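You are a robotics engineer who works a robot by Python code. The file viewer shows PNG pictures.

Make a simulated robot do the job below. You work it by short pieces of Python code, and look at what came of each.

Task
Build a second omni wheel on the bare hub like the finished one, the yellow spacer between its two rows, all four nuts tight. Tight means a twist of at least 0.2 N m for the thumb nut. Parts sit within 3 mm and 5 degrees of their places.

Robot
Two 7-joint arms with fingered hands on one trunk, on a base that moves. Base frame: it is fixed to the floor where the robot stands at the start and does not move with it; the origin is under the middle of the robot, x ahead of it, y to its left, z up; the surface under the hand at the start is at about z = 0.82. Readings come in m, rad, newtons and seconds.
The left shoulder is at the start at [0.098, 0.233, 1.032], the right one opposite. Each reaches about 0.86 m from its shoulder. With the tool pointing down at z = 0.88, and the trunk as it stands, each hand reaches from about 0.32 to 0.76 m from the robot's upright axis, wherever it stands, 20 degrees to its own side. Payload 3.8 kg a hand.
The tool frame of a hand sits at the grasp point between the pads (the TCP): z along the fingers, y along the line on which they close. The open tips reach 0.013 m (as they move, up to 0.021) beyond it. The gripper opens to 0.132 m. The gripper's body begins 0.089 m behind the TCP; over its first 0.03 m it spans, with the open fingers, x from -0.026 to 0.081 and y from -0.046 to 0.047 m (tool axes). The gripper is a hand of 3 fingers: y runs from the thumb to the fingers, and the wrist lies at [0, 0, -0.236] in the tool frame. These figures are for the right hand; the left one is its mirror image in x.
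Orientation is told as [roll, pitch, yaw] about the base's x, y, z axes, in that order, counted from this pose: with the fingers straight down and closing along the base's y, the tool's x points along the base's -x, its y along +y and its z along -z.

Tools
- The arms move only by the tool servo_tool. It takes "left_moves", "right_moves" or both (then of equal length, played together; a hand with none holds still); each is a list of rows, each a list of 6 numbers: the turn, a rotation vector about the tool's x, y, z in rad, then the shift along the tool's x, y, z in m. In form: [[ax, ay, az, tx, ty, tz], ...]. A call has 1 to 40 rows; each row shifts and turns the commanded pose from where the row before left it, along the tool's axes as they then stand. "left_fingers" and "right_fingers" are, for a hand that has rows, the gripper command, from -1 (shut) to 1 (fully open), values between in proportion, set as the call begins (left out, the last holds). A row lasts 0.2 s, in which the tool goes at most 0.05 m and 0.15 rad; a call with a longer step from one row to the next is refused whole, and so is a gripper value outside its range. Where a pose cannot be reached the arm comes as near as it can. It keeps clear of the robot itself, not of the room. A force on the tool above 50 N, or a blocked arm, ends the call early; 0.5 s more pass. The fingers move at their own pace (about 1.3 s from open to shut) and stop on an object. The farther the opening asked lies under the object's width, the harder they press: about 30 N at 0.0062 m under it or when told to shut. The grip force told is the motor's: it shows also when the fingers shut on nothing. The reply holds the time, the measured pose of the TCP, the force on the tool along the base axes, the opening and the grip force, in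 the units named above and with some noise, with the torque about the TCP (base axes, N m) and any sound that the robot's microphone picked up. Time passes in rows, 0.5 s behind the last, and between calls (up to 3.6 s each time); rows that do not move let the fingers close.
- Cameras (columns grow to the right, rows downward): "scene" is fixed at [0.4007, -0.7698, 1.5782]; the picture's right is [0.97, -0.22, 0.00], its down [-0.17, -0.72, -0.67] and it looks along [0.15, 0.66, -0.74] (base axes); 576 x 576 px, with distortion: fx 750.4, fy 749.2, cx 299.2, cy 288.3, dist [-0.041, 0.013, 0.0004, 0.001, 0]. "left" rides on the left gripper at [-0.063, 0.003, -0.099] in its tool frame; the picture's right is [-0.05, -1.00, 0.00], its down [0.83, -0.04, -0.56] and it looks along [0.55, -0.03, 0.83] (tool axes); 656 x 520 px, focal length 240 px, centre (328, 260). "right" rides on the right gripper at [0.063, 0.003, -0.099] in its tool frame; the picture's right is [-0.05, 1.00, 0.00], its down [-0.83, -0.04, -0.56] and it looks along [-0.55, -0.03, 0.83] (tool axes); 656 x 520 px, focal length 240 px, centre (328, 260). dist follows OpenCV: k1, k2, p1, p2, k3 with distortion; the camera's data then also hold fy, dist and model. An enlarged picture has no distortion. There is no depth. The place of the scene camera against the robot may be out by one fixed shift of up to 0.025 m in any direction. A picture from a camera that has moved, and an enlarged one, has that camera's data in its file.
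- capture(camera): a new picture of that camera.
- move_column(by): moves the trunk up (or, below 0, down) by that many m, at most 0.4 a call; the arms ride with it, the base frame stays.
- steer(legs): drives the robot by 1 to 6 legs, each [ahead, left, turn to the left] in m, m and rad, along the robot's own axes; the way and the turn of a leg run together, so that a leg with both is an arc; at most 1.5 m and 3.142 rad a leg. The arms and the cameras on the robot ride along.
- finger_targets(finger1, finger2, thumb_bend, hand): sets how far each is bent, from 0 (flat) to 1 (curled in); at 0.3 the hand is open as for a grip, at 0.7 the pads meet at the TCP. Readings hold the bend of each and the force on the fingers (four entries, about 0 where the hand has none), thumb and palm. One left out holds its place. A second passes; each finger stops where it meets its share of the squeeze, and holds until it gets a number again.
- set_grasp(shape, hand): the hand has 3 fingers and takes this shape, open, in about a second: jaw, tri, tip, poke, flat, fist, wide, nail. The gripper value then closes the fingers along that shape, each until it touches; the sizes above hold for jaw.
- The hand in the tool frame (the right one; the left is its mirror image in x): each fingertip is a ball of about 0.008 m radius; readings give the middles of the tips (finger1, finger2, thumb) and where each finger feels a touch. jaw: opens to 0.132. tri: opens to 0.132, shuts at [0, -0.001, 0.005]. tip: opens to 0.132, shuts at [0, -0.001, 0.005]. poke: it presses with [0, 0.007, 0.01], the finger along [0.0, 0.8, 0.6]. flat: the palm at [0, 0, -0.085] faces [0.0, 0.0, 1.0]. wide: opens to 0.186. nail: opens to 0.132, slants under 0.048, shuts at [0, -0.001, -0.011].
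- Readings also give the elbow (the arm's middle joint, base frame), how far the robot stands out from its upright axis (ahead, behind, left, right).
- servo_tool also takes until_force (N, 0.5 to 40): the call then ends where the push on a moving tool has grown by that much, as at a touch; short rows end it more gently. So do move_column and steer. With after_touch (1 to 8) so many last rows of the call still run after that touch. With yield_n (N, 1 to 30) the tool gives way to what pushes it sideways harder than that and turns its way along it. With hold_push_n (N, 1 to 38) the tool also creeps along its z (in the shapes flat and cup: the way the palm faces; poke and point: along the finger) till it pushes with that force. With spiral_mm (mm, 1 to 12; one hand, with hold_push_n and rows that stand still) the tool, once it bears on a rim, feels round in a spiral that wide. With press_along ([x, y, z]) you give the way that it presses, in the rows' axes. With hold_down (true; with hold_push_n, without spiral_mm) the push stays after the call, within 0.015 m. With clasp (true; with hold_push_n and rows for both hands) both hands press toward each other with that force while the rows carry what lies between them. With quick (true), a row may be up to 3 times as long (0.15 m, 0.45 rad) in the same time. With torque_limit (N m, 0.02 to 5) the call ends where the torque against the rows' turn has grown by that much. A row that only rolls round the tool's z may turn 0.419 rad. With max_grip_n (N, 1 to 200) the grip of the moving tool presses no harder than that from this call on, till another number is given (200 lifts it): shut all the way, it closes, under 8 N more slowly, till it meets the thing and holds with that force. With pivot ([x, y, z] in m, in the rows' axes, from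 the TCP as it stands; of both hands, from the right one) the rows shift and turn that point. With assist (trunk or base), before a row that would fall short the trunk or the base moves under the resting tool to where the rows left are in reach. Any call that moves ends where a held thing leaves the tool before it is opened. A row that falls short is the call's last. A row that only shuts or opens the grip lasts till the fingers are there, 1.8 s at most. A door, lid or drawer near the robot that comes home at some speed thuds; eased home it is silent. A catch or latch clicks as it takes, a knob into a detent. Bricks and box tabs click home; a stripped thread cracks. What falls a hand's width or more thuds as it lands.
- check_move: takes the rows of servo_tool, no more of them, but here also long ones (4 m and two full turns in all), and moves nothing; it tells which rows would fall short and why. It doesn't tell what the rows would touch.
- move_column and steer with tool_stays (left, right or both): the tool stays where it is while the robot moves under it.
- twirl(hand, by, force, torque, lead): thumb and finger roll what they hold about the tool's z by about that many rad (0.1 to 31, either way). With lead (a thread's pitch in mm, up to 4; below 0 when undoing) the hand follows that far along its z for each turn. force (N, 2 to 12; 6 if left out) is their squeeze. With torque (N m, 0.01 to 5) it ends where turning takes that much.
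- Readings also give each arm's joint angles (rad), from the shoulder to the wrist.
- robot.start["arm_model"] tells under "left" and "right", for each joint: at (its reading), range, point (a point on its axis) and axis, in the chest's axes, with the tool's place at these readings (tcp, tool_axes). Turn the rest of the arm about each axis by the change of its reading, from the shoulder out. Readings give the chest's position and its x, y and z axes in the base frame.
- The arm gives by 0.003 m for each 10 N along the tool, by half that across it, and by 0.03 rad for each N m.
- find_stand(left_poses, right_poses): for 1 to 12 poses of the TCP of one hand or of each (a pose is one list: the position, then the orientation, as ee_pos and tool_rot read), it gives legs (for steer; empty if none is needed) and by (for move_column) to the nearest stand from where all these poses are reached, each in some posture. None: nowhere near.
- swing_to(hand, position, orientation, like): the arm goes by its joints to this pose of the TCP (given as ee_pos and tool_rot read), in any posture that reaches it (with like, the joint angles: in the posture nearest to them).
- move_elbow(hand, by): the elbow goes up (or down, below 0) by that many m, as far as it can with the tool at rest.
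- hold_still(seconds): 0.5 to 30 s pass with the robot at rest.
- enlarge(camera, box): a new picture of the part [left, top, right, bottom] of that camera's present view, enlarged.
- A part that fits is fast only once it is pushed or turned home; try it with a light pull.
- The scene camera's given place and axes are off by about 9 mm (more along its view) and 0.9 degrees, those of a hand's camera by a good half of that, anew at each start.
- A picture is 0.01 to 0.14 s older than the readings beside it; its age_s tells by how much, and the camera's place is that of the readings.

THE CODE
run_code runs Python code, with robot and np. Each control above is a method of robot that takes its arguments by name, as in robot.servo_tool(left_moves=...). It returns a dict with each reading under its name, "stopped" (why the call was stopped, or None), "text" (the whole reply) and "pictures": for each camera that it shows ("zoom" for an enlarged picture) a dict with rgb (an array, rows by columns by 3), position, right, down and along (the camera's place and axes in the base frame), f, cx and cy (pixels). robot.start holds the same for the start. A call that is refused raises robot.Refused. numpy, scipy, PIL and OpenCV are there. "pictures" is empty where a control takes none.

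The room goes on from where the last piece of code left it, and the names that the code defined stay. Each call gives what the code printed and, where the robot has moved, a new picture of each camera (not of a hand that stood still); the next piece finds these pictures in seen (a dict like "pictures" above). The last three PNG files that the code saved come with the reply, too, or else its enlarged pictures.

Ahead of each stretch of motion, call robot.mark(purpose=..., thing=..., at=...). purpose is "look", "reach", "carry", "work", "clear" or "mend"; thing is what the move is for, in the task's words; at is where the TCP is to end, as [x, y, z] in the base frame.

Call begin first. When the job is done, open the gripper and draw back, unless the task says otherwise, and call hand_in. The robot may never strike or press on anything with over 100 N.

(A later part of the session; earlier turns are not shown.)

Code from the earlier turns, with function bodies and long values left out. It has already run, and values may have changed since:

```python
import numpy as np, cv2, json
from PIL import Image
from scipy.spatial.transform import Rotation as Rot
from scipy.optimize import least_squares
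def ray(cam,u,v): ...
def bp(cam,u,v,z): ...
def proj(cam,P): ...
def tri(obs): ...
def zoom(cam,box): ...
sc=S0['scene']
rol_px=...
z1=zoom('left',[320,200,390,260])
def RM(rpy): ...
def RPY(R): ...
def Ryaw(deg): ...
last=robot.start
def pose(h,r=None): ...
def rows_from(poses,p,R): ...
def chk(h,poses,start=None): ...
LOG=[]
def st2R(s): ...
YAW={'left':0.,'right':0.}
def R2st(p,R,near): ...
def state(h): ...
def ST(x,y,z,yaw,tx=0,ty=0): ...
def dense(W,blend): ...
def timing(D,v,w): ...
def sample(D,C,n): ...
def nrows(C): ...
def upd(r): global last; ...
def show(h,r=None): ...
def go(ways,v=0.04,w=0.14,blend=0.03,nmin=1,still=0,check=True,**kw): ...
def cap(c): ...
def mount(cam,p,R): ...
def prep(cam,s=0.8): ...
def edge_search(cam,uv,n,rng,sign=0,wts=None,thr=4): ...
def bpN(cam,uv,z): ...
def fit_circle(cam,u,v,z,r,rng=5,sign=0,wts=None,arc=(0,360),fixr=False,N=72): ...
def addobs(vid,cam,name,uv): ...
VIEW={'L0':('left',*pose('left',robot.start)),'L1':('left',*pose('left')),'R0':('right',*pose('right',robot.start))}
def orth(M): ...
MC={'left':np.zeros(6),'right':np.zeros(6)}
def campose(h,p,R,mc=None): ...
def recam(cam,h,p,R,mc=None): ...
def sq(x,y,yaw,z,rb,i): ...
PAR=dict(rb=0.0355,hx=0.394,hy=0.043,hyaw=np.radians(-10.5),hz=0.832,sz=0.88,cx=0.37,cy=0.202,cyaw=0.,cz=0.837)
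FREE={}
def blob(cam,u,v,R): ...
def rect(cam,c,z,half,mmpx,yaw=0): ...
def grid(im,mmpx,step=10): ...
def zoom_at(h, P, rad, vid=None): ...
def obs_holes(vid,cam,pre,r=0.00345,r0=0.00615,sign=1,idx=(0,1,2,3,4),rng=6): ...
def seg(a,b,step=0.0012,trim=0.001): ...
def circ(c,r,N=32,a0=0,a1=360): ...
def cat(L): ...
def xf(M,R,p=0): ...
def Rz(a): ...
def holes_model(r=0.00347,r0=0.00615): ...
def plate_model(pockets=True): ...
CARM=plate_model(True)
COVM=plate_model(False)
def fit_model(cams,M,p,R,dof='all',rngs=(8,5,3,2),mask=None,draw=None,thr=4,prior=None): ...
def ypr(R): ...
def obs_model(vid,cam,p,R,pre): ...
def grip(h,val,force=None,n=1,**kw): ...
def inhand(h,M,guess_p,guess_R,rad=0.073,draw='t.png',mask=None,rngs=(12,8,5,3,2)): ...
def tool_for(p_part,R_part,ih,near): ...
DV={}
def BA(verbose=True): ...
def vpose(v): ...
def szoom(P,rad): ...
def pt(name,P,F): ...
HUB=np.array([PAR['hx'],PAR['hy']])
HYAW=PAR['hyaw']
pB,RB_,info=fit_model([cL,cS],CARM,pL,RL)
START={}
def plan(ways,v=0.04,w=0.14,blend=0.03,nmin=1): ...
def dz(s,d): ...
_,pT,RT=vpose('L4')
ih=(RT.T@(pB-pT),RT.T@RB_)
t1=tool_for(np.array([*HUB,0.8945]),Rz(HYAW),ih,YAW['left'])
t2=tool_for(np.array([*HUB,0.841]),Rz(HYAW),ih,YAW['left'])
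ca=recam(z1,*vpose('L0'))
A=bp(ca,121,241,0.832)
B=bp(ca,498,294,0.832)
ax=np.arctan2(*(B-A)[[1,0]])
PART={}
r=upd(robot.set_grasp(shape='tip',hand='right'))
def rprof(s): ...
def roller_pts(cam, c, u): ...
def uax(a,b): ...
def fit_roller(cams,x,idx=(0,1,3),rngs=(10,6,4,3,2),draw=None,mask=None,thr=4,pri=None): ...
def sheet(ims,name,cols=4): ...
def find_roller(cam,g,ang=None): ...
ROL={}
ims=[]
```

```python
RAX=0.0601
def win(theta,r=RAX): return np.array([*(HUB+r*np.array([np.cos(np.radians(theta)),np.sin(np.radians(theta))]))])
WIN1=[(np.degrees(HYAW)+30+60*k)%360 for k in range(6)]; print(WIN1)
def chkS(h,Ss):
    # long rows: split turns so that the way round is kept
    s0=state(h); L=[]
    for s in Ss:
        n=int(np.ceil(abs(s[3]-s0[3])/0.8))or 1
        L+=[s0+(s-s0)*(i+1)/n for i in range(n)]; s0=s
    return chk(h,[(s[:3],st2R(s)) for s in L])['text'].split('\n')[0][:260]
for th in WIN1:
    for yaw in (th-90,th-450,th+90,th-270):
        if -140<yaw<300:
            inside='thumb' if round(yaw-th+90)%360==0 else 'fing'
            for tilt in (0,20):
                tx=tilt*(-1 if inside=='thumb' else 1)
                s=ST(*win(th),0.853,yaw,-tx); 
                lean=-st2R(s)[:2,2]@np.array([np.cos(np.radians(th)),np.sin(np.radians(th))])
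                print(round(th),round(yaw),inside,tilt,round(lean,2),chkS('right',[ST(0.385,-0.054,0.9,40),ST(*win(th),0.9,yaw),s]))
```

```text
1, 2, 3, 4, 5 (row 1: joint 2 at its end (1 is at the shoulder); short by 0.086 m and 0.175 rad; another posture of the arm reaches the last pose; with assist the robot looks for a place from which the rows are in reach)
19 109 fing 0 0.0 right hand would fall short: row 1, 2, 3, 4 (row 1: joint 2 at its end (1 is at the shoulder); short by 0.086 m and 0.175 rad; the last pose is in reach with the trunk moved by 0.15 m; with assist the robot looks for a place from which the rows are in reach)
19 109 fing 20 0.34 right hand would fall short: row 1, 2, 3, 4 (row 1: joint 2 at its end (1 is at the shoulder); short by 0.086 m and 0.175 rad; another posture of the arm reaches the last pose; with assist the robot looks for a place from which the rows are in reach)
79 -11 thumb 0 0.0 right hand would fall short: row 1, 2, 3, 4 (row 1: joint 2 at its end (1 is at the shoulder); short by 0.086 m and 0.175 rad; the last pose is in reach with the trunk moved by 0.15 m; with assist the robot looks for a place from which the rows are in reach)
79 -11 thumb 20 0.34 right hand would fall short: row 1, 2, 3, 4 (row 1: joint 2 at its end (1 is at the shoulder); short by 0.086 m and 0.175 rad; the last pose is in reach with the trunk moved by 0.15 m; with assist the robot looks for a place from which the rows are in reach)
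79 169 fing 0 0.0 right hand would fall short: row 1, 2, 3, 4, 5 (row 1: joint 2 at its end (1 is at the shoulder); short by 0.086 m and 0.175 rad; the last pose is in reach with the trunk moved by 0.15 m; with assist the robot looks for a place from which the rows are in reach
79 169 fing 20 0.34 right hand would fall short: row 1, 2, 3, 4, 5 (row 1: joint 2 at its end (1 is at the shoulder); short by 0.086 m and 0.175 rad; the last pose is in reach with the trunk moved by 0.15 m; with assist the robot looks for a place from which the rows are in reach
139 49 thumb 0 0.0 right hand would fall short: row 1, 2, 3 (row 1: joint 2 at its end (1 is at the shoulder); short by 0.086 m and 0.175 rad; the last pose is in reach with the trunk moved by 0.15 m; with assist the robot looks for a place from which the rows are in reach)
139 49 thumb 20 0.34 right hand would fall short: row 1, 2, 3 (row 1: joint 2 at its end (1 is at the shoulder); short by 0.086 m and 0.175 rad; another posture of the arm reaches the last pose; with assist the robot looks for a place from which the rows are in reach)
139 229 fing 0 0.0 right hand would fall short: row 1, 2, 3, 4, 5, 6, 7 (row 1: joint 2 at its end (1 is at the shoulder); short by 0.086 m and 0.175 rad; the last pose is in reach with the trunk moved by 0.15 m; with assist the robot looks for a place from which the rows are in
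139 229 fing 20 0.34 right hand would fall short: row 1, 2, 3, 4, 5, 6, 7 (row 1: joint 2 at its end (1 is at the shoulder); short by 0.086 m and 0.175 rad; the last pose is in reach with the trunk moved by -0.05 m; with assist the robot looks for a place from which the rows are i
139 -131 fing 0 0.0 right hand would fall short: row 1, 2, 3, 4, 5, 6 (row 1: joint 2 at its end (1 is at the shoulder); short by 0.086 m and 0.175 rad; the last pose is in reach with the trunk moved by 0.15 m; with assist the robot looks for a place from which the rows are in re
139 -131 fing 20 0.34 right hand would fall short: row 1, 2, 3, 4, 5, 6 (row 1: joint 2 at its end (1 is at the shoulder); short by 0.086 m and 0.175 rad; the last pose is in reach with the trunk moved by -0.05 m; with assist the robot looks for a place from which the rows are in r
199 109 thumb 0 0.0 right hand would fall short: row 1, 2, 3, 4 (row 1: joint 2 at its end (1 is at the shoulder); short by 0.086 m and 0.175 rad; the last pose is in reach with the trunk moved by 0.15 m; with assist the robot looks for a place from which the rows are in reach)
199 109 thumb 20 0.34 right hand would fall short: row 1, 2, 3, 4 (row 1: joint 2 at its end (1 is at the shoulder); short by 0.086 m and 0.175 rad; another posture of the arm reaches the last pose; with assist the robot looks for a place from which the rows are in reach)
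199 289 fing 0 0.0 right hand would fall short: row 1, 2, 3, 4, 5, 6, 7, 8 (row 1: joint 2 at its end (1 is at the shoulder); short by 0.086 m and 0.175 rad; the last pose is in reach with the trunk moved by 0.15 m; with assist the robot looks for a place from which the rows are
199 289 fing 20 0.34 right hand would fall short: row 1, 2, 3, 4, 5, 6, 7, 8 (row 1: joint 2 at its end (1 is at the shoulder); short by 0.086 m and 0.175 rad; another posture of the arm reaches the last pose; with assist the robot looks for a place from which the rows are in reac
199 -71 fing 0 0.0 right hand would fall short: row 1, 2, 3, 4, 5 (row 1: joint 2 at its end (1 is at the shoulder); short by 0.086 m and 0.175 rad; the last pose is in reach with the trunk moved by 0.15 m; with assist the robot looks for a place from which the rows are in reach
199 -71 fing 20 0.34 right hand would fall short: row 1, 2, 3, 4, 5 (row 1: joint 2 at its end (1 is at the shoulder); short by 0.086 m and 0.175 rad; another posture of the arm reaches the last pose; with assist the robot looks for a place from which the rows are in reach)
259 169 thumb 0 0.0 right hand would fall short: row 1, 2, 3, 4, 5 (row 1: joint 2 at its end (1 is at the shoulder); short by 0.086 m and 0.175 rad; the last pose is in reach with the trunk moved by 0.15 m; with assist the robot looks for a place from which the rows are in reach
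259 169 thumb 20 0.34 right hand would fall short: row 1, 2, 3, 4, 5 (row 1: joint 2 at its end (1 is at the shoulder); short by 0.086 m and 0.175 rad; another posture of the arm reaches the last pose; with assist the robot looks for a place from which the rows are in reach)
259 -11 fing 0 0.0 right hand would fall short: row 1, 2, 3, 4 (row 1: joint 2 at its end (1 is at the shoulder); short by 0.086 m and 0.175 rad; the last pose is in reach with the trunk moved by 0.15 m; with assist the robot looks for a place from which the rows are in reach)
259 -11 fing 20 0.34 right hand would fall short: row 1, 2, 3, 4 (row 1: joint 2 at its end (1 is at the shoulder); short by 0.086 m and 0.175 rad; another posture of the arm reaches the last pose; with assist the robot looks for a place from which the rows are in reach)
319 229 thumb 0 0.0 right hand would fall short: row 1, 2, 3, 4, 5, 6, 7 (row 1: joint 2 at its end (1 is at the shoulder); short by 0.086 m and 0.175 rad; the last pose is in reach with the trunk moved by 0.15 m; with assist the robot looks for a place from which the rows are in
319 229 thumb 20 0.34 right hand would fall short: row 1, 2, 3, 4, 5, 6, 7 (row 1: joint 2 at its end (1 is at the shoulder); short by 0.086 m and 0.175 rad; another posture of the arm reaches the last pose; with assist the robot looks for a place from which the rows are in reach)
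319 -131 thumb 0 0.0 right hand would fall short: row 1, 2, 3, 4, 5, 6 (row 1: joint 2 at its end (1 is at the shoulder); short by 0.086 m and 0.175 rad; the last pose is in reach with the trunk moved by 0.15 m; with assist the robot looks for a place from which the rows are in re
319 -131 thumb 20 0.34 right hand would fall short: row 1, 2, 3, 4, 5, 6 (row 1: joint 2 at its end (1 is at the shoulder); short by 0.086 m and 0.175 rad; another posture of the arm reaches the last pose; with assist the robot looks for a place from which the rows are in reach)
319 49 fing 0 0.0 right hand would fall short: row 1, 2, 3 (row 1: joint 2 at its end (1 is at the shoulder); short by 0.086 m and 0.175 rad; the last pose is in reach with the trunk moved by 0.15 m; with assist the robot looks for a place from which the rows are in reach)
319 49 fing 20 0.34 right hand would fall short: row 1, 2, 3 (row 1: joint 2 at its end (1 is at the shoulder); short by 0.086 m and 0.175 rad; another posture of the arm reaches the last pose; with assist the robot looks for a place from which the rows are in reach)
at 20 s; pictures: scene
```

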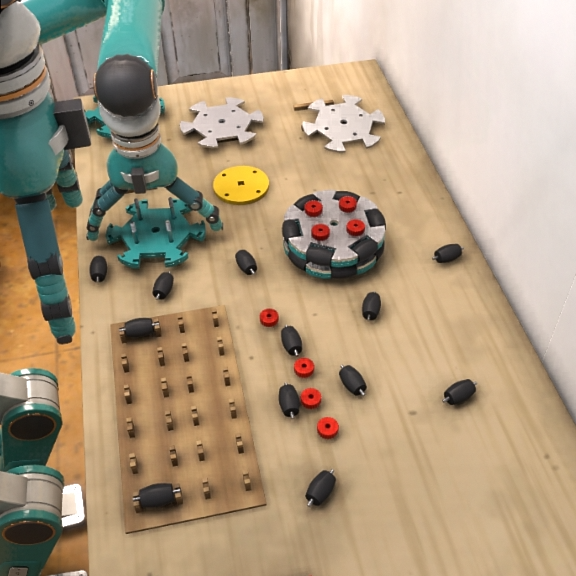

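```python
AM=robot.start['arm_model']
def fk(h,q,r=None,allp=False):
    m=AM[h]; r=r or last; R=np.eye(3); t=np.zeros(3); pts=[]
    for i in range(7):
        a=np.array(m['axis'][i]);a=a/np.linalg.norm(a);p=np.array(m['point'][i]); pts.append(R@p+t)
        Ri=Rot.from_rotvec(a*(q[i]-m['at'][i])).as_matrix(); t=t+R@(p-Ri@p); R=R@Ri
    C=np.array(r['chest axes']).T; c=np.array(r['chest position'])
    P=c+C@(R@np.array(m['tcp'])+t); Q=orth(C@R@np.array(m['tool_axes']).T)
    return (P,Q,[c+C@p for p in pts]) if allp else (P,Q)
def ik(h,p,R,q0,wq=0.02):
    lo,hi=np.array(AM[h]['range']).T
    def f(q):
        P,Q=fk(h,q); return np.r_[(P-p)*100,Rot.from_matrix(Q@R.T).as_rotvec()*20,(q-q0)*wq]
    s=least_squares(f,np.clip(q0,lo+1e-3,hi-1e-3),bounds=(lo,hi)); return s.x,np.linalg.norm(s.fun[:6])
print(fk('left',last['left_joint angles'])[0],last['left_ee_pos'],last['left_joint angles'],last['left_elbow'])
for via in ([ST(0.5,-0.3,0.95,30)],[ST(0.45,-0.3,0.9,30)],[ST(0.55,-0.2,1.05,30)],[ST(0.32,-0.3,0.92,30)]):
    print(chkS('right',via+[ST(0.385,-0.054,0.88,64)]))
qm=np.array([2.05,0.75,-0.9,2.0,-1.3,1.7,2.0])
for yaw in (64,244):
    q0=qm.copy(); q0[6]=0.25+np.radians(180-yaw)
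    q,e=ik('right',np.array([0.385,-0.054,0.88]),Ryaw(yaw),q0); print(yaw,q,e,fk('right',q,allp=True)[2][3])
qc=np.array(last['right_joint angles'])
q,e=ik('right',np.array([0.385,-0.054,0.88]),Ryaw(64),qc); print(q,e,fk('right',q,allp=True)[2][3])
```

```text
[0.387  0.045  0.8454] [0.3879, 0.0463, 0.8443] [2.129, 0.904, -1.283, 2.142, -1.41, 1.574, 1.522] [0.3993, 0.341, 1.082]
right hand would fall short: row 2 (row 2: joint 2 at its end (1 is at the shoulder); short by 0.091 m and 0.192 rad; another posture of the arm reaches the last pose; with assist the robot looks for a place from which the rows are in reach)
right hand would fall short: row 2 (row 2: joint 2 at its end (1 is at the shoulder); short by 0.076 m and 0.175 rad; another posture of the arm reaches the last pose; with assist the robot looks for a place from which the rows are in reach)
right hand would fall short: row 1, 2 (row 1: joint 2 at its end (1 is at the shoulder); short by 0.061 m and 0.122 rad; another posture of the arm reaches the last pose; with assist the robot looks for a place from which the rows are in reach)
right hand would fall short: row 2 (row 2: joint 2 at its end (1 is at the shoulder); short by 0.066 m and 0.157 rad; another posture of the arm reaches the last pose; with assist the robot looks for a place from which the rows are in reach)
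64 [ 1.9856  0.8727 -0.9971  2.1407 -1.3988  1.7951  2.1858] 4.9053702775623225e-06 [ 0.4026 -0.344   1.0452]
244 [ 1.9857  0.8726 -0.997   2.1412 -1.3987  1.7951 -0.9552] 4.908028005133379e-06 [ 0.4027 -0.3439  1.0452]
[-0.7005  2.5656  1.5707  2.1538 -1.2173  1.251   1.9038] 4.333193790429319 [ 0.3065 -0.4089  1.153 ]
at 20 s; pictures: scene
```

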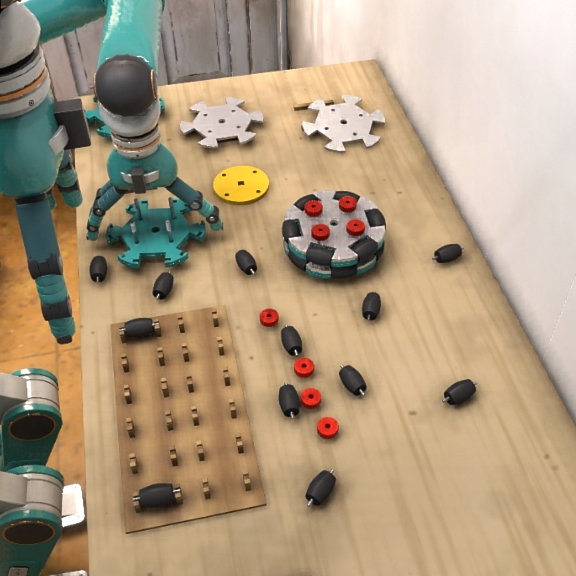

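```python
robot.mark(purpose='reach',thing='first silver cover plate',at=[0.5232,0.3003,0.885])
s0=state('left')
r=go({'left':[ST(s0[0],s0[1],0.925,80),ST(0.5232,0.3003,0.925,90.6),ST(0.5232,0.3003,0.885,90.6)]},blend=0.04)
print(r['left_joint angles'],r['left_elbow'])
qc=np.array(last['right_joint angles'])
qt,e=ik('right',np.array([0.385,-0.054,0.93]),Ryaw(64.2),np.array([2.05,0.87,-0.95,2.14,-1.3,1.8,2.19])); print(qt,e)
for t in np.linspace(0,1,11):
    P,Q,pp=fk('right',qc+(qt-qc)*t,allp=True); print(round(t,1),P,Q[:,2],pp[3])
```

```text
left pos [0.5238 0.2992 0.8874] yaw/tx/ty [90.53  0.06  0.06] F [0.0, 0.3, 0.6] T [0.02, 0.01, -0.02] w 0.1601 grip 0.1 stop None
[1.957, 1.463, -1.171, 1.763, -1.379, 1.672, 0.787] [0.2951, 0.4882, 1.0884]
[ 2.0867  0.8813 -0.9493  2.0842 -1.2826  1.8469  2.1779] 2.1914619365195066e-06
0.0 [ 0.3203 -0.3018  1.1491] [ 0.0012  0.0003 -1.    ] [ 0.1045 -0.4605  1.2519]
0.1 [ 0.331  -0.3324  1.1254] [ 0.0148  0.0956 -0.9953] [ 0.108  -0.4955  1.214 ]
0.2 [ 0.3456 -0.3475  1.0948] [ 0.0102  0.1805 -0.9835] [ 0.1226 -0.5212  1.1736]
0.3 [ 0.3635 -0.3457  1.0617] [-0.0108  0.2484 -0.9686] [ 0.1478 -0.5363  1.1342]
0.4 [ 0.3825 -0.3275  1.0299] [-0.044   0.2932 -0.9551] [ 0.1819 -0.5397  1.0991]
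0.5 [ 0.3997 -0.2948  1.0023] [-0.0823  0.3098 -0.9473] [ 0.2223 -0.5313  1.0712]
0.6 [ 0.412  -0.251   0.9803] [-0.116   0.2957 -0.9482] [ 0.2659 -0.5113  1.0525]
0.7 [ 0.417  -0.2006  0.9638] [-0.1341  0.2517 -0.9585] [ 0.309  -0.4804  1.0441]
0.8 [ 0.4136 -0.1481  0.9512] [-0.1258  0.1823 -0.9752] [ 0.348  -0.4402  1.0462]
0.9 [ 0.4022 -0.098   0.9406] [-0.0826  0.095  -0.9921] [ 0.3797 -0.3924  1.0578]
1.0 [ 0.385 -0.054  0.93 ] [ 0.  0. -1.] [ 0.4014 -0.339   1.0771]
at 23 s; pictures: scene, left
```

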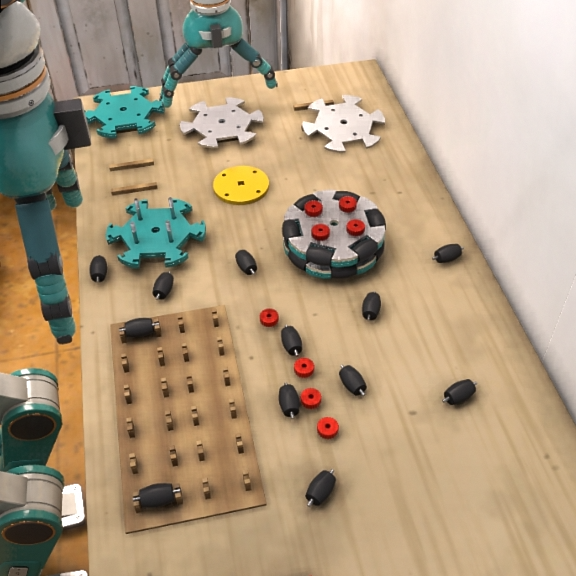

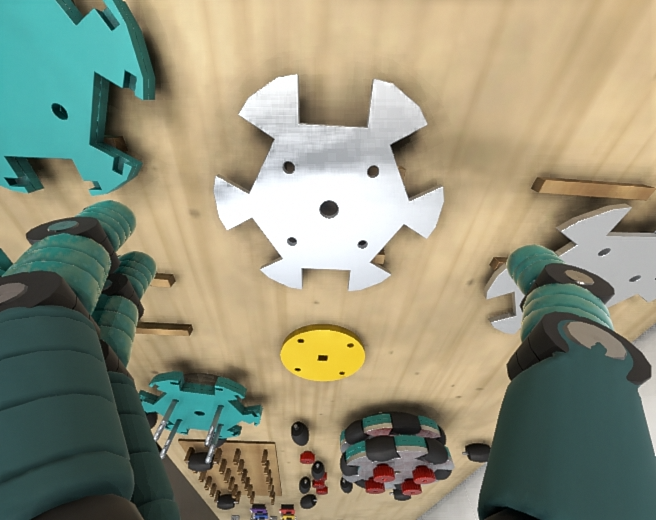

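```python
VIEW['L6']=('left',*pose('left'))
# cover 1 ('v'), carrier 2 ('d'), seated carrier ('e')
p,R=PART['cov1']; PAR.update(vx=p[0],vy=p[1],vz=p[2],vyaw=np.radians(0.6))
cS=szoom(p,0.075); p,R,info=fit_model(cS,COVM,p,R,rngs=(3,2)); obs_model('S',cS,p,R,'v')
cL=zoom_at('left',p,0.075,'L6'); p,R,info=fit_model(cL,COVM,p,R,rngs=(12,8,5,3,2)); print(p,ypr(R),info); obs_model('L6',cL,p,R,'v')
cL=zoom_at('left',pt('p0',PAR,FREE),0.045,'L6'); obs_holes('L6',cL,'p',idx=(1,2,3,4),rng=10)
g=np.array([*HUB,0.844]); cS=szoom(g,0.075); p,R,info=fit_model(cS,CARM,g,Rz(HYAW),dof='xyzyaw'); print('seated',p,ypr(R),info)
PAR.update(ex=p[0],ey=p[1],ez=p[2],eyaw=np.radians(ypr(R)[2])); obs_model('S',cS,p,R,'e')
cL=zoom_at('left',g,0.075,'L6'); p2,R2,info=fit_model(cL,CARM,p,R,dof='xyyaw',draw='t.png'); print('seated L',p2,ypr(R2),info)
g=PART['car2'][0]; cS=szoom(g,0.075)
for y0 in (-59.2,0.8,60.8):
    p,R,info=fit_model(cS,CARM,g,Rz(np.radians(y0)),dof='xyzyaw',rngs=(5,3,2)); print('car2',p,ypr(R),info)
s=BA()
NUT={}
for n,px in [('n1',(269,315.5)),('n2',(304,365.3)),('n3',(311,396)),('n4',(327.7,425.6))]:
    g=bp(recam(sc,*VIEW['S']),*px,0.829); cS=szoom(g,0.02); uv=proj(cS,[g])[0]
    f=fit_circle(cS,*uv,0.829,0.003,rng=8,sign=1,wts=[1,0,0]); print(n,f); NUT[n]=f['c']
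Image.fromarray(grid(rect(cS,f['c'],0.829,0.02,0.05),0.05,5)).save('n.png')
```

```text
[0.5229 0.2966 0.8336] [-0.12 -0.05  0.59] {'med': 0.16, 'inl': 498, 'n': 516}
p 1 [-0.0413 -1.8756] 3.18 0.217 34
p 2 [ 0.3348 -3.6036] 3.61 0.031 38
p 3 [-0.0818 -3.6616] 3.5 0.037 72
p 4 [-0.0461 -3.1562] 3.52 0.018 72
seated [0.3872 0.0469 0.8424] [  0.     0.   -11.02] {'med': 0.23, 'inl': 500, 'n': 545}
seated L [0.3871 0.0465 0.8424] [  0.     0.   -10.74] {'med': 1.55, 'inl': 55, 'n': 159}
car2 [0.3643 0.3689 0.8364] [  0.     0.   -59.11] {'med': 0.22, 'inl': 421, 'n': 441}
car2 [0.3643 0.3688 0.8365] [0.   0.   0.88] {'med': 0.19, 'inl': 549, 'n': 569}
car2 [0.3643 0.3689 0.8364] [ 0.    0.   60.89] {'med': 0.2, 'inl': 421, 'n': 441}
left [ 7.7   0.07 10.83 -4.06  4.14  6.66] [0.66 0.67 0.55 1.32 1.27 3.02]
right [-0. -0. -0. -0. -0. -0.] [7. 7. 7. 7. 7. 7.]
scene [  4.68  13.94  -7.3   -0.42   3.63 -10.4 ] [2.93 1.7  2.1  1.48 1.41 3.02]
{'rb': (0.03396, 5e-05), 'hx': (0.38687, 0.0006), 'hy': (0.04527, 0.00059), 'hyaw': (-0.1978, 0.00326), 'hz': (0.8339, 0.0004), 'sz': (0.8811, 0.00039), 'cx': (0.36515, 0.00056), 'cy': (0.19693, 0.00058), 'cyaw': (-0.01798, 0.00322), 'cz': (0.83785, 0.0004), 'px': (0.52602, 0.00062), 'py': (0.13552, 0.00088), 'pyaw': (-0.08206, 0.00314), 'pz': (0.82812, 0.00043), 'vx': (0.52358, 0.00078), 'vy': (0.2972, 0.00092), 'vz': (0.83298, 0.00049), 'vyaw': (0.00703, 0.00364), 'ex': (0.38714, 0.00061), 'ey': (0.04601, 0.00238), 'ez': (0.8428, 0.0021), 'eyaw': (-0.19548, 0.00403)}
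L0 [ 0.06  0.1   0.16 -0.06 -0.16  0.42]
L1 [ 0.05 -0.52  0.05 -0.61 -0.13 -0.57]
L2 [-0.19  1.16  0.2  -0.05 -0.    0.72]
L3 [-0.15 -0.25  0.46 -0.1   0.12  0.24]
L4 [-0.04 -1.23 -0.36 -0.51  0.5  -0.65]
L6 [ 0.26  0.75 -0.63  1.07 -0.13 -0.45]
S [ 0.  0. -0. -0.  0. -0.]
rms px 0.12586880051733432 worst [('L1', 's3', array([0.5, 0.2])), ('L1', 's2', array([-0.5,  0.1])), ('S', 's4', array([-0.3, -0.3])), ('L2', 'c2', array([0.3, 0.1]))]
n1 {'c': array([ 0.5121, -0.1362,  0.829 ]), 'r': np.float64(0.003071472430829362), 'uv': array([293.7394, 290.1737]), 'res': 0.04235013400833397, 'n': 72}
n2 {'c': array([ 0.5371, -0.225 ,  0.829 ]), 'r': np.float64(0.0030705257230657207), 'uv': array([294.3404, 290.5617]), 'res': 0.04484648555719392, 'n': 72}
n3 {'c': array([ 0.5342, -0.2707,  0.829 ]), 'r': np.float64(0.0030739604650867345), 'uv': array([293.1407, 295.1205]), 'res': 0.04977377546103992, 'n': 72}
n4 {'c': array([ 0.543 , -0.3146,  0.829 ]), 'r': np.float64(0.003086028401249735), 'uv': array([292.2935, 292.1544]), 'res': 0.05908946262334763, 'n': 72}
at 23 s; pictures: t.png, n.png
```

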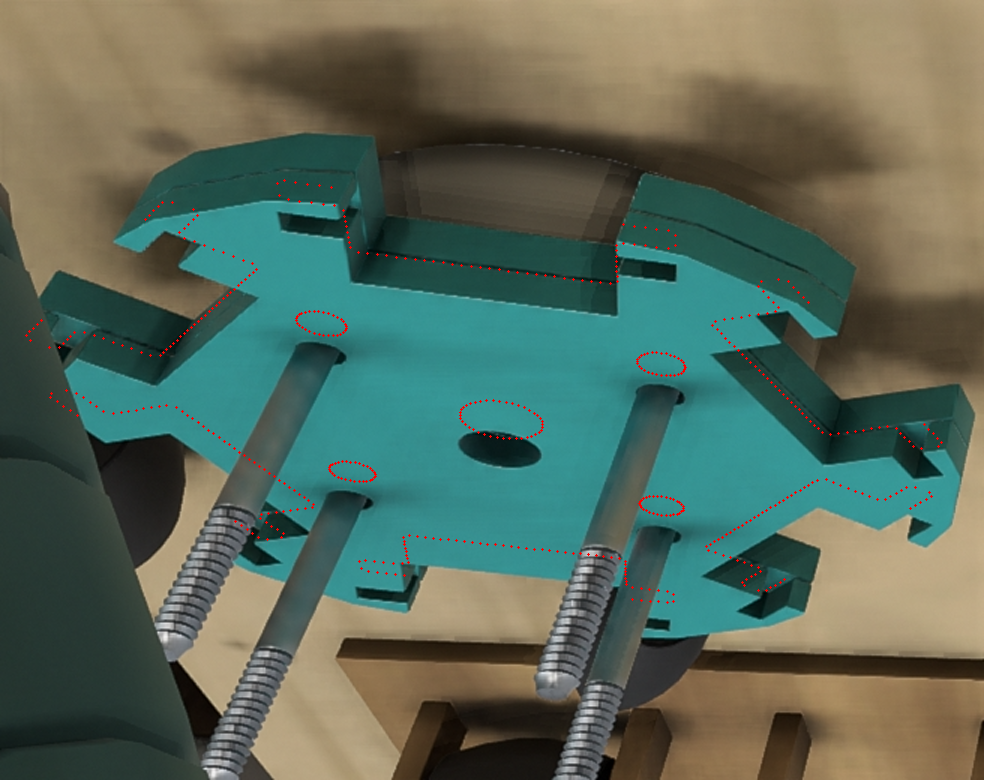

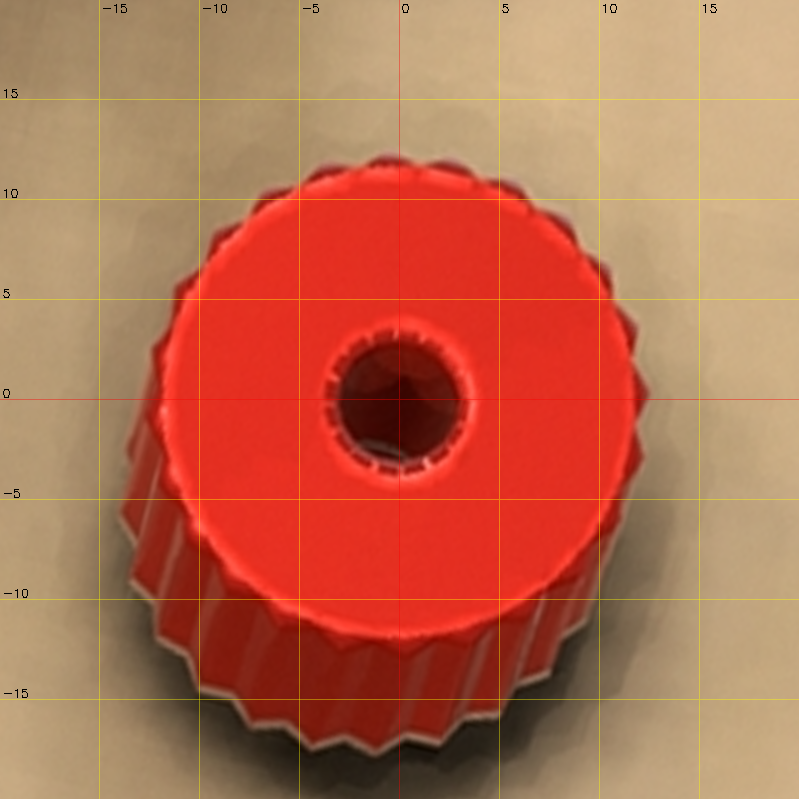

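```python
cL=recam(cL,*vpose('L6'))
p2,R2,info=fit_model(cL,CARM,[PAR['hx'],PAR['hy'],0.844],Rz(PAR['hyaw']),dof='xyzyaw',rngs=(12,8,5,3,2)); print('seated L',p2,ypr(R2),info)
if info['med']<0.5: obs_model('L6',cL,p2,R2,'e')
s=BA(False); print({k:round(float(v),4) for k,v in PAR.items()})
HUB=np.array([PAR['hx'],PAR['hy']]); HYAW=PAR['hyaw']
robot.mark(purpose='reach',thing='roller',at=[0.385,-0.054,0.845])
r=upd(robot.swing_to(hand='right',position=[0.385,-0.054,0.93],orientation=[0,0,float(np.radians(64.2))],like=[float(x) for x in qt]))
YAW['right']=np.radians(64.2); show('right'); print(r['right_joint angles'],r['right_elbow'])
VIEW['R1']=('right',*pose('right'))
R1e=zoom_at('right',[*HUB,0.844],0.075,'R1'); R1b=zoom_at('right',ROL['b'][:3],0.03,'R1'); R1f=cap('right')
r=go({'right':[ST(0.385,-0.054,0.875,64.2)]},v=0.02,right_fingers=-0.42,still=2)
print(r['text'])
```

```text
seated L [0.3869 0.0442 0.8438] [  0.     0.   -11.31] {'med': 0.26, 'inl': 473, 'n': 512}
{'rb': 0.034, 'hx': 0.3869, 'hy': 0.0453, 'hyaw': -0.1978, 'hz': 0.8339, 'sz': 0.8811, 'cx': 0.3651, 'cy': 0.1969, 'cyaw': -0.018, 'cz': 0.8379, 'px': 0.5261, 'py': 0.1355, 'pyaw': -0.0821, 'pz': 0.8281, 'vx': 0.5236, 'vy': 0.2972, 'vz': 0.833, 'vyaw': 0.007, 'ex': 0.3872, 'ey': 0.0447, 'ez': 0.844, 'eyaw': -0.1965}
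right pos [ 0.3835 -0.0541  0.9287] yaw/tx/ty [64.17 -0.06  0.06] F [-0.2, 0.3, -0.2] T [-0.03, 0.01, 0.01] w 0.1319 grip 0.0 stop None
[2.103, 0.892, -0.967, 2.086, -1.272, 1.833, 2.173] [0.4003, -0.3391, 1.0825]
right pos [ 0.3867 -0.0546  0.8766] yaw/tx/ty [64.17 -0.06 -0.06] F [-0.2, -0.2, 0.6] T [0.04, -0.02, -0.03] w 0.0363 grip 0.0 stop None
time: 28.6
left_ee_pos: [0.5238, 0.2992, 0.8878]
left_tool_rot: [0.001, -0.001, 1.58]
left_contact_force: [-1.0, 0.3, -0.7]
left_mean force: [0.07, 0.06, -0.17]
left_wrist_torque: [0.0, 0.04, -0.01]
left_width: 0.1601
left_finger_force: 0.0
left_shape: wide
left_bend: [0.19, 0.19, 0.09]
left_finger forces: [0.0, 0.0, 0.1, 0.1, 0.1, 0.0]
left_fingertips: [[-0.0118, 0.0861, -0.0012], [0.0123, 0.086, -0.0033], [0.0, -0.0872, -0.0047]]
left_joint angles: [1.986, 1.468, -1.213, 1.763, -1.368, 1.66, 0.784]
left_elbow: [0.2917, 0.4857, 1.0935]
right_ee_pos: [0.3867, -0.0546, 0.8766]
right_tool_rot: [0.001, -0.001, 1.12]
right_contact_force: [-0.2, -0.2, 0.6]
right_mean force: [-0.08, 0.08, -0.2]
right_wrist_torque: [0.04, -0.02, -0.03]
right_width: 0.0363
right_finger_force: 0.0
right_shape: tip
right_bend: [0.62, 0.62, 0.58]
right_finger forces: [0.0, 0.0, 0.0, 0.0, 0.0, 0.0]
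right_fingertips: [[0.0122, 0.022, 0.0039], [-0.012, 0.0221, 0.0035], [-0.0004, -0.0273, 0.0024]]
right_joint angles: [2.047, 0.913, -1.087, 2.143, -1.377, 1.714, 2.161]
right_elbow: [0.3978, -0.3496, 1.0643]
right joints allow a turn about the tool's z of: [0.873, -5.061]
trunk travel left (down, up): [-0.326, 0.156]
robot x, y, heading: [0.0017, -0.0023, -0.003]
stands out: [0.621, 0.283, 0.557, 0.413]
chest position: [0.0508, -0.0007, 1.0271]
chest axes: [[0.8583, 0.0, -0.5131], [0.0, 1.0, 0.0], [0.5131, 0.0, 0.8583]]
at 29 s; pictures: scene, right, 133_zoom.png, 134_zoom.png
```

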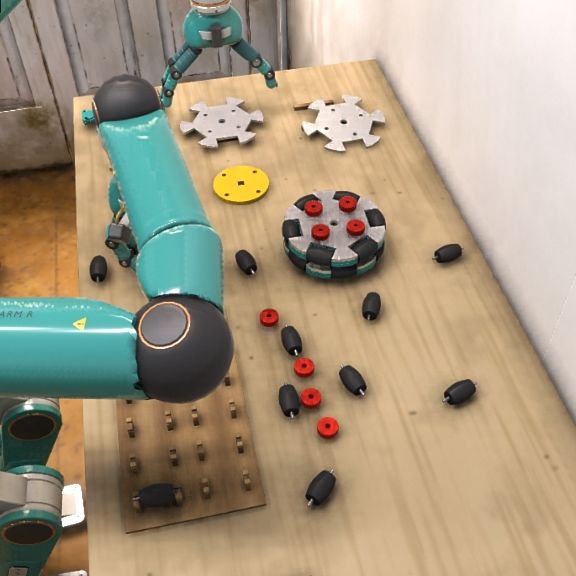

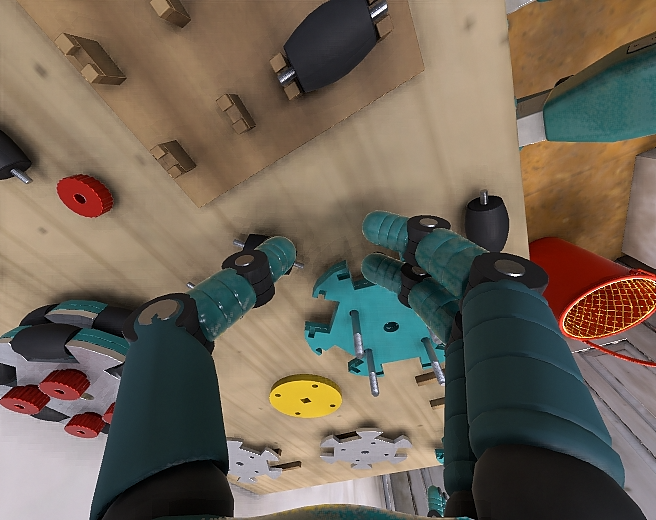

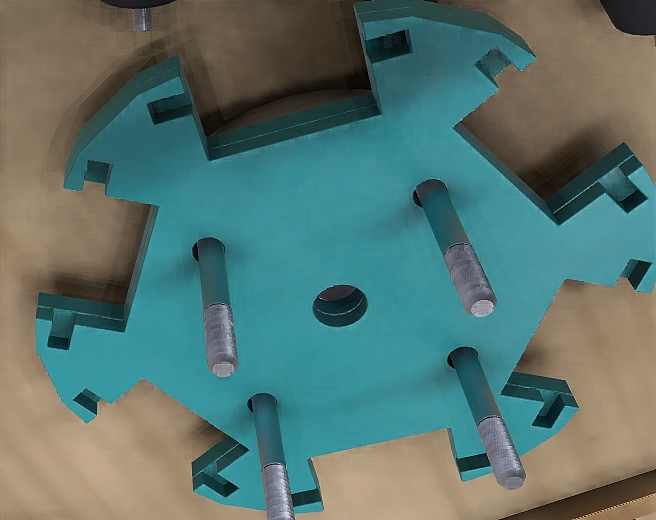

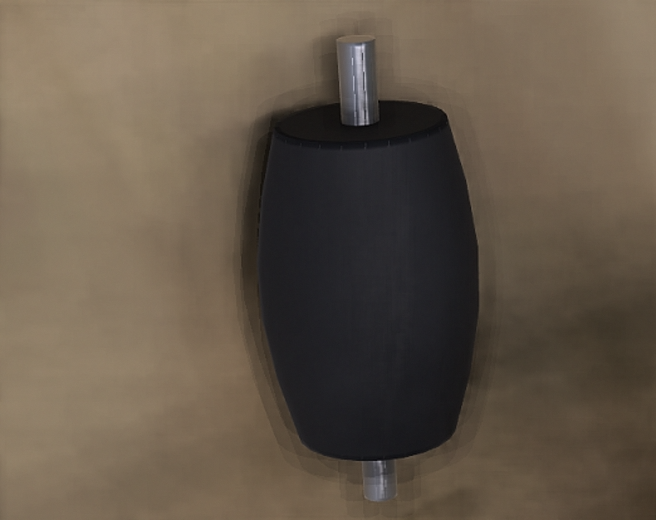

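```python
VIEW['R2']=('right',*pose('right'))
print([ (l['time'],l['right_ee_pos']) for l in LOG[-3:]])
def coarse(cam,M,p,R,span=0.012,step=0.0015):
    best=None; P,T=xf(M,R,p); P=P[::3];T=T[::3]
    for dx in np.arange(-span,span+1e-9,step):
        for dy in np.arange(-span,span+1e-9,step):
            Q=P+[dx,dy,0]; uv=proj(cam,Q); tg=proj(cam,Q+T*1e-4)-uv; nn=np.c_[tg[:,1],-tg[:,0]]; nn/=np.linalg.norm(nn,axis=1)[:,None]
            q,ok,b=edge_search(cam,uv,nn,3); v=np.minimum(b,20).mean()
            if best is None or v>best[0]: best=(v,dx,dy)
    return np.array(p)+[best[1],best[2],0]
g=pt('e0',PAR,FREE); g2=coarse(R1e,CARM,g,Rz(PAR['eyaw']))
p,R,info=fit_model(R1e,CARM,g2,Rz(PAR['eyaw']),dof='xyzyaw',rngs=(14,10,8,5)); p,R,info=fit_model(R1e,CARM,p,R,rngs=(5,3,2)); print(p,ypr(R),info)
obs_model('R1',R1e,p,R,'e')
for n,uv in [('s2',(223,369)),('s3',(483,308)),('s4',(514,482))]:
    P=pt(n,PAR,FREE); f=fit_circle(R1e,*uv,P[2],0.002,rng=3); print(n,f['c']-P,f['res']); addobs('R1',R1e,n,f['uv'])
s=BA()
Lb=recam(zoom('left',[200,395,340,500]),*vpose('L6'))
Rb=recam(zoom('right',[210,205,330,300]),*vpose('R2'))
R2e=recam(zoom('right',[295,250,455,400]),*vpose('R2'))
```

```text
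[(22.9, [0.3202, -0.3012, 1.1478]), (26.5, [0.3835, -0.0541, 0.9287]), (28.6, [0.3867, -0.0546, 0.8766])]
[0.3836 0.0463 0.8452] [  0.34   0.31 -10.6 ] {'med': 0.24, 'inl': 472, 'n': 544}
s2 [-0.0027  0.0026  0.    ] 0.030624972972167607
s3 [-0.0034  0.0023  0.    ] 0.017616820670677494
s4 [-0.0038  0.0035  0.    ] 0.02302622871530862
left [ 7.57  0.21 10.81 -4.14  4.06  5.38] [0.65 0.65 0.55 1.17 1.22 2.86]
right [-1.03 -1.66  1.04  4.52  3.7   8.78] [1.02 1.12 0.92 2.75 2.79 3.62]
scene [ 5.99 13.82 -6.87 -0.58  3.9  -9.16] [2.77 1.66 1.76 1.25 1.31 2.87]
{'rb': (0.03396, 5e-05), 'hx': (0.38698, 0.00059), 'hy': (0.04538, 0.00058), 'hyaw': (-0.19638, 0.00305), 'hz': (0.83389, 0.00039), 'sz': (0.88111, 0.00039), 'cx': (0.36505, 0.00056), 'cy': (0.19703, 0.00057), 'cyaw': (-0.01668, 0.00307), 'cz': (0.83785, 0.00039), 'px': (0.52606, 0.00062), 'py': (0.13581, 0.00085), 'pyaw': (-0.08081, 0.00299), 'pz': (0.82807, 0.00042), 'vx': (0.52341, 0.00077), 'vy': (0.29748, 0.00089), 'vz': (0.83296, 0.00048), 'vyaw': (0.00828, 0.0035), 'ex': (0.38728, 0.00059), 'ey': (0.04482, 0.00061), 'ez': (0.84396, 0.00041), 'eyaw': (-0.19497, 0.00325)}
L0 [ 0.04  0.11  0.16 -0.07 -0.13  0.46]
L1 [ 0.03 -0.55  0.08 -0.64 -0.09 -0.54]
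L2 [-0.21  1.12  0.19 -0.11 -0.02  0.75]
L3 [-0.17 -0.29  0.45 -0.1   0.11  0.24]
L4 [ 0.11 -1.27 -0.35 -0.51  0.52 -0.74]
L6 [ 0.17  0.88 -0.65  1.22 -0.16 -0.41]
R1 [ 0.01  0.   -0.01 -0.23 -0.1  -0.34]
S [ 0.  0. -0. -0.  0. -0.]
rms px 0.13169689233772394 worst [('L1', 's3', array([0.5, 0.2])), ('L1', 's2', array([-0.5,  0.2])), ('S', 's4', array([-0.3, -0.3])), ('R1', 's4', array([-0.3, -0.3]))]
at 29 s; pictures: 139_zoom.png, 140_zoom.png, 141_zoom.png
```

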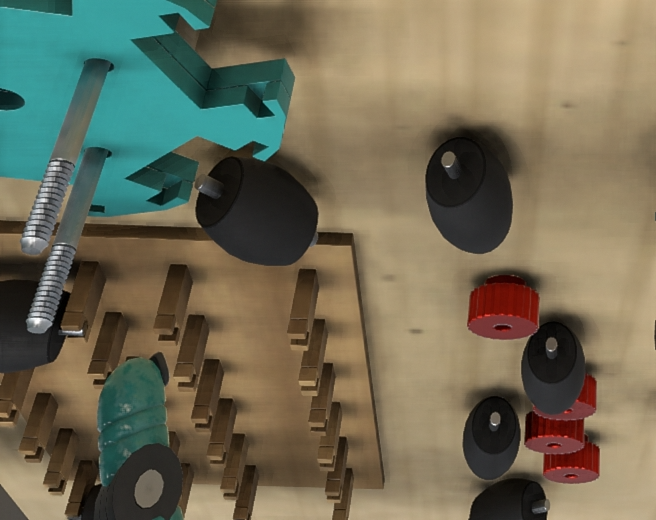

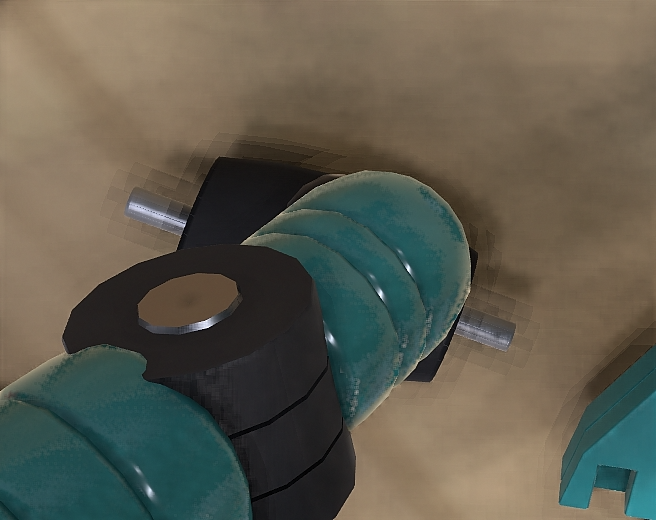

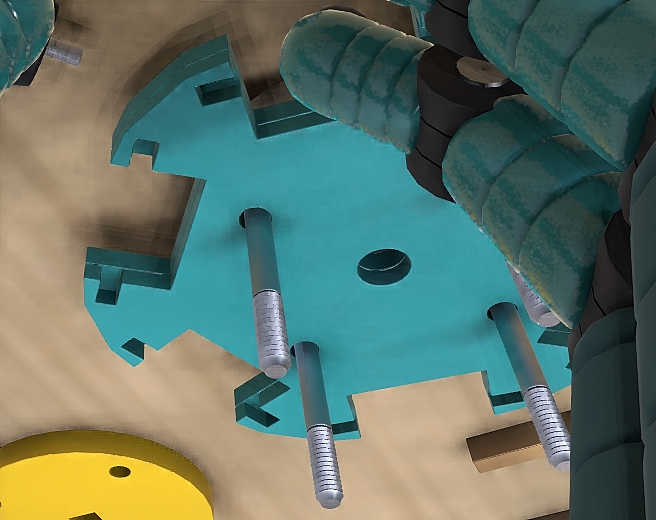

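```python
g=pt('e0',PAR,FREE)
p,R,info=fit_model(R2e,CARM,coarse(R2e,CARM,g,Rz(PAR['eyaw']),0.004,0.0007),Rz(PAR['eyaw']),dof='xyzyaw',rngs=(8,5,3,2)); print(p,ypr(R),info)
if info['med']<0.8: obs_model('R2',R2e,p,R,'e')
for n,uv in [('s2',(275,371)),('s1',(331,501))]:
    P=pt(n,PAR,FREE); f=fit_circle(R2e,*uv,P[2],0.002,rng=3); print(n,f['c']-P,f['res']); addobs('R2',R2e,n,f['uv'])
s=BA(False); print(MC['right']*1e3,DV['R1']*1e3,DV['R2']*1e3)
Rb=recam(Rb,*vpose('R2')); Lb=recam(Lb,*vpose('L6'))
A=bp(Rb,131,201,0.832);B=bp(Rb,512,337,0.832); print(A,B,np.linalg.norm(A-B))
ims=[]
x,info=fit_roller([Rb,Lb],[*(A+B)/2,np.arctan2(*(B-A)[[1,0]]),0],idx=(0,1,2,3,4),draw=(ims,450)); print(x,np.degrees(x[3:]),info); ROL['b']=x
sheet(ims,'t.png',2)
def toolcam(h,cam): return recam(cam,h,np.zeros(3),np.eye(3))
def bpx(cam,u,v,x):
    o,d=ray(cam,u,v); return o+d*(x-o[0])/d[0]
tc=toolcam('right',dict(f=240.4,cx=328.,cy=260.))
for n,uv,x in [('th DIP',(245,261),.009),('th PIP',(158,312),.010),('f1 DIP',(428,223),.021),('f1 PIP',(508,267),.022),('th tip',(279,252),0),('f1 tip',(380,228),.012)]:
    print(n,bpx(tc,*uv,x))
print(proj(tc,last['right_fingertips']))
```

```text
[0.3884 0.045  0.8454] [  0.     0.   -11.11] {'med': 0.26, 'inl': 345, 'n': 398}
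s2 [0.002  0.0023 0.    ] 0.024494072898499208
s1 [0.0016 0.0012 0.    ] 0.20374381987554585
[-0.327  -0.9536  2.0936  5.8066  0.7805  9.1509] [ 0.5802  0.1655  0.5452 -0.1875  0.3236 -0.3468] [-0.569  -0.1655 -0.5672  0.0529 -0.5345 -0.0051]
[ 0.452  -0.0718  0.832 ] [ 0.422  -0.0316  0.832 ] 0.050140118827213
[ 0.4372 -0.0518  0.832   2.208  -0.0014] [126.5106  -0.0779] {'med': 0.41, 'inl': 163, 'n': 205}
th DIP [ 0.009  -0.036  -0.0149]
th PIP [ 0.01   -0.055  -0.0436]
f1 DIP [ 0.021   0.0373 -0.0127]
f1 PIP [ 0.022   0.048  -0.0439]
th tip [ 0.     -0.027   0.0058]
f1 tip [0.012  0.0224 0.003 ]
[[378.8222 226.7877]
 [376.4314 269.6289]
 [277.3411 256.3931]]
at 29 s; pictures: t.png
```

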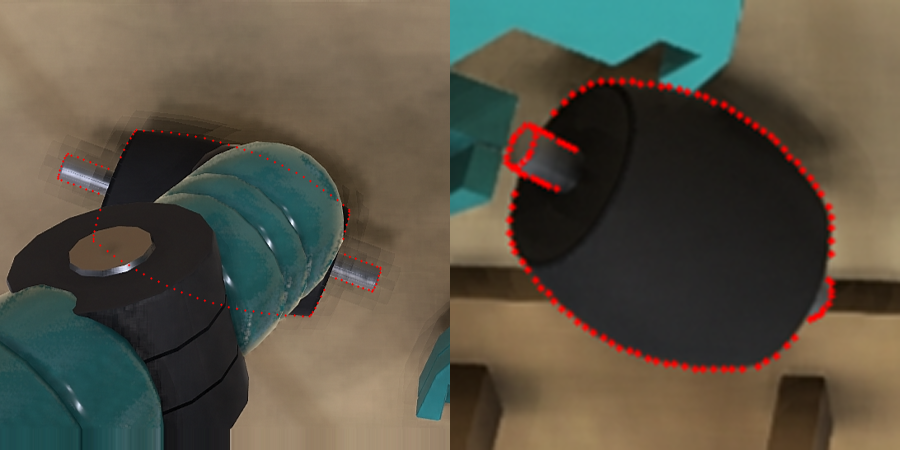

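```python
TILT=15
def gstate(c,yaw,off=0.,tilt=TILT,h=0.008,y0=-0.002):
    # tool state that has the roller centre c at (off,y0,h) in the tool frame
    s=ST(0,0,0,yaw,tilt); s[:3]=np.array(c)-st2R(s)@np.array([off,y0,h]); return s
s=gstate([0,0,0],0); print(st2R(s))
E1=np.degrees(PAR['eyaw'])
for row,z,base in ((1,0.841,E1+30),(2,0.864,E1+60)):
    for k in range(6):
        th=(base+60*k)%360
        for yaw in {(th-90)%360,(th-90)%360+360 if (th-90)%360<30 else (th-90)%360}:
            s=gstate([*win(th),z],yaw)
            print(row,round(th),round(yaw),chkS('right',[ST(0.42,-0.03,0.91,120),dz(s,0.06),s])[:170])
print(chkS('right',[dz(gstate(ROL['a'][:3],84),0.05),gstate(ROL['a'][:3],84)]))
```

```text
[[-1.      0.      0.    ]
 [ 0.      0.9659 -0.2588]
 [ 0.     -0.2588 -0.9659]]
1 19 289 every row is in reach
1 79 349 every row is in reach
1 139 49 every row is in reach
1 199 109 every row is in reach
1 259 169 every row is in reach
1 319 229 every row is in reach
2 49 319 every row is in reach
2 109 19 every row is in reach
2 109 379 right hand would fall short: row 8, 9 (row 8: joint 6, 7 at its end (1 is at the shoulder); short by 0.007 m and 0.209 rad; another posture of the arm reaches the last po
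2 169 79 every row is in reach
2 229 139 every row is in reach
2 289 199 every row is in reach
2 349 259 every row is in reach
every row is in reach
at 29 s; pictures: scene
```

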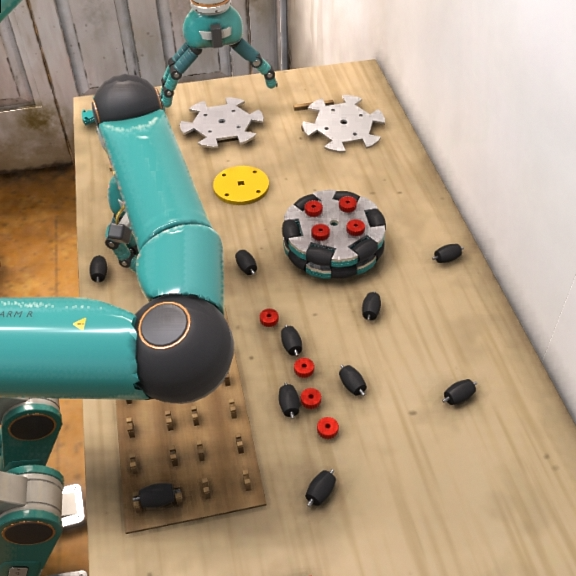

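```python
EST={'right':R2st(*vpose('R2')[1:],YAW['right']),'left':R2st(*vpose('L6')[1:],YAW['left'])}
def est(h): s=EST[h]; return s[:3].copy(),st2R(s)
def go(ways,v=0.04,w=0.14,blend=0.03,nmin=1,still=0,check=True,quiet=False,**kw):
    for h in ways: START[h]=EST[h].copy()
    m=plan(ways,v,w,blend,nmin)
    for k in m: m[k]=m[k]+[[0.]*6]*still
    n=len(next(iter(m.values())))
    if check:
        c=robot.check_move(**{k:x[:40] for k,x in m.items()})
        if not c['text'].startswith('every row is in reach'): raise RuntimeError(c['text'])
    for i in range(0,n,40):
        r=upd(robot.servo_tool(**{k:x[i:i+40] for k,x in m.items()},**kw))
        if r['stopped']: break
    for h,W in ways.items():
        YAW[h]=W[-1][3] if not r['stopped'] or abs(W[-1][3]-YAW[h])<3 else (W[-1][3]+YAW[h])/2
        sm=state(h); d=sm-W[-1]
        if r['stopped']:
            EST[h]=sm.copy()
            if np.linalg.norm(d[:2])<0.002: EST[h][:2]=W[-1][:2]+0.4*d[:2]
        else:
            EST[h]=W[-1]+0.4*d if np.linalg.norm(d[:3])<0.004 else sm.copy()
            EST[h][3:]=W[-1][3:]+0.7*d[3:]
        if not quiet: show(h)
    return r
def along(s,d):
    s=np.array(s,float); s[:3]+=st2R(s)[:,2]*d; return s
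def zoom_at(h,P,rad,vid=None,view=None):
    view=view or (vpose(vid) if vid else (h,*est(h)))
    full=recam(dict(f=240.4,cx=328.,cy=260.),*view)
    P=np.array(P,float); pts=P+rad*np.array([[1,0,0],[-1,0,0],[0,1,0],[0,-1,0],[.7,.7,0],[-.7,.7,0],[.7,-.7,0],[-.7,-.7,0]])
    uv=proj(full,pts); lo=uv.min(0);hi=uv.max(0); c=(lo+hi)/2; hw=np.maximum((hi-lo)/2,20)
    box=[int(max(0,c[0]-hw[0])),int(max(0,c[1]-hw[1])),int(min(656,c[0]+hw[0])),int(min(520,c[1]+hw[1]))]
    return recam(zoom(h,box),*view)
def finger_mask(h,grow=0.0015):
    # True where a world point is not hidden by the hand's fingers (rough capsules)
    p,R=est(h); tips=np.array(last[h+'_fingertips']); caps=[]
    for t in tips:
        sg=np.sign(t[1]); dip=t+np.array([0,sg*(0.016 if sg>0 else 0.010),-0.017]); pip=np.array([t[0],sg*(0.046 if sg>0 else 0.053),-0.044])
        caps+=[(p+R@t,p+R@dip,0.0085),(p+R@dip,p+R@pip,0.0115)]
    def m(cam,uv,P,K=None):
        o=cam['position']; ok=np.ones(len(P),bool); d=P-o; L=np.linalg.norm(d,axis=1); d=d/L[:,None]
        for a,b,r in caps:
            for t in np.linspace(0,1,6):
                c=a+(b-a)*t-o; s=np.minimum(d@c,L); ok&=np.linalg.norm(c-s[:,None]*d,axis=1)>r+grow
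        return ok
    return m
def see_roller(k,h='right',rngs=(30,20,12,7,4,2)):
    x0=ROL[k]; cam=zoom_at(h,x0[:3],0.036); ims=[]
    x,info=fit_roller(cam,x0,idx=(0,1,3),rngs=rngs,mask=finger_mask(h))
    x,info=fit_roller(cam,x,idx=(0,1,2,3,4),rngs=(4,3,2),mask=finger_mask(h),draw=(ims,420),pri=[1,1,0.0005,1,0.02])
    print(k,'seen',x[:3],np.degrees(x[3:]).round(1),'diff mm',((x-x0)[:3]*1e3).round(1),info)
    return x,info,ims
G=gstate(ROL['b'][:3],126.5)
robot.mark(purpose='reach',thing='roller',at=list(G[:3]))
r=go({'right':[along(G,-0.032)]})
x,info,ims=see_roller('b'); sheet(ims,'t.png',1)
```

```text
right pos [ 0.4275 -0.0578  0.8707] yaw/tx/ty [126.87  15.18   0.12] F [-0.4, -0.5, -0.2] T [0.01, -0.03, 0.0] w 0.0381 grip 0.1 stop None
b seen [ 0.4376 -0.0518  0.8307] [126.9   0.4] diff mm [ 0.4  0.  -1.3] {'med': 0.43, 'inl': 107, 'n': 125}
at 31 s; pictures: scene, right, t.png
```

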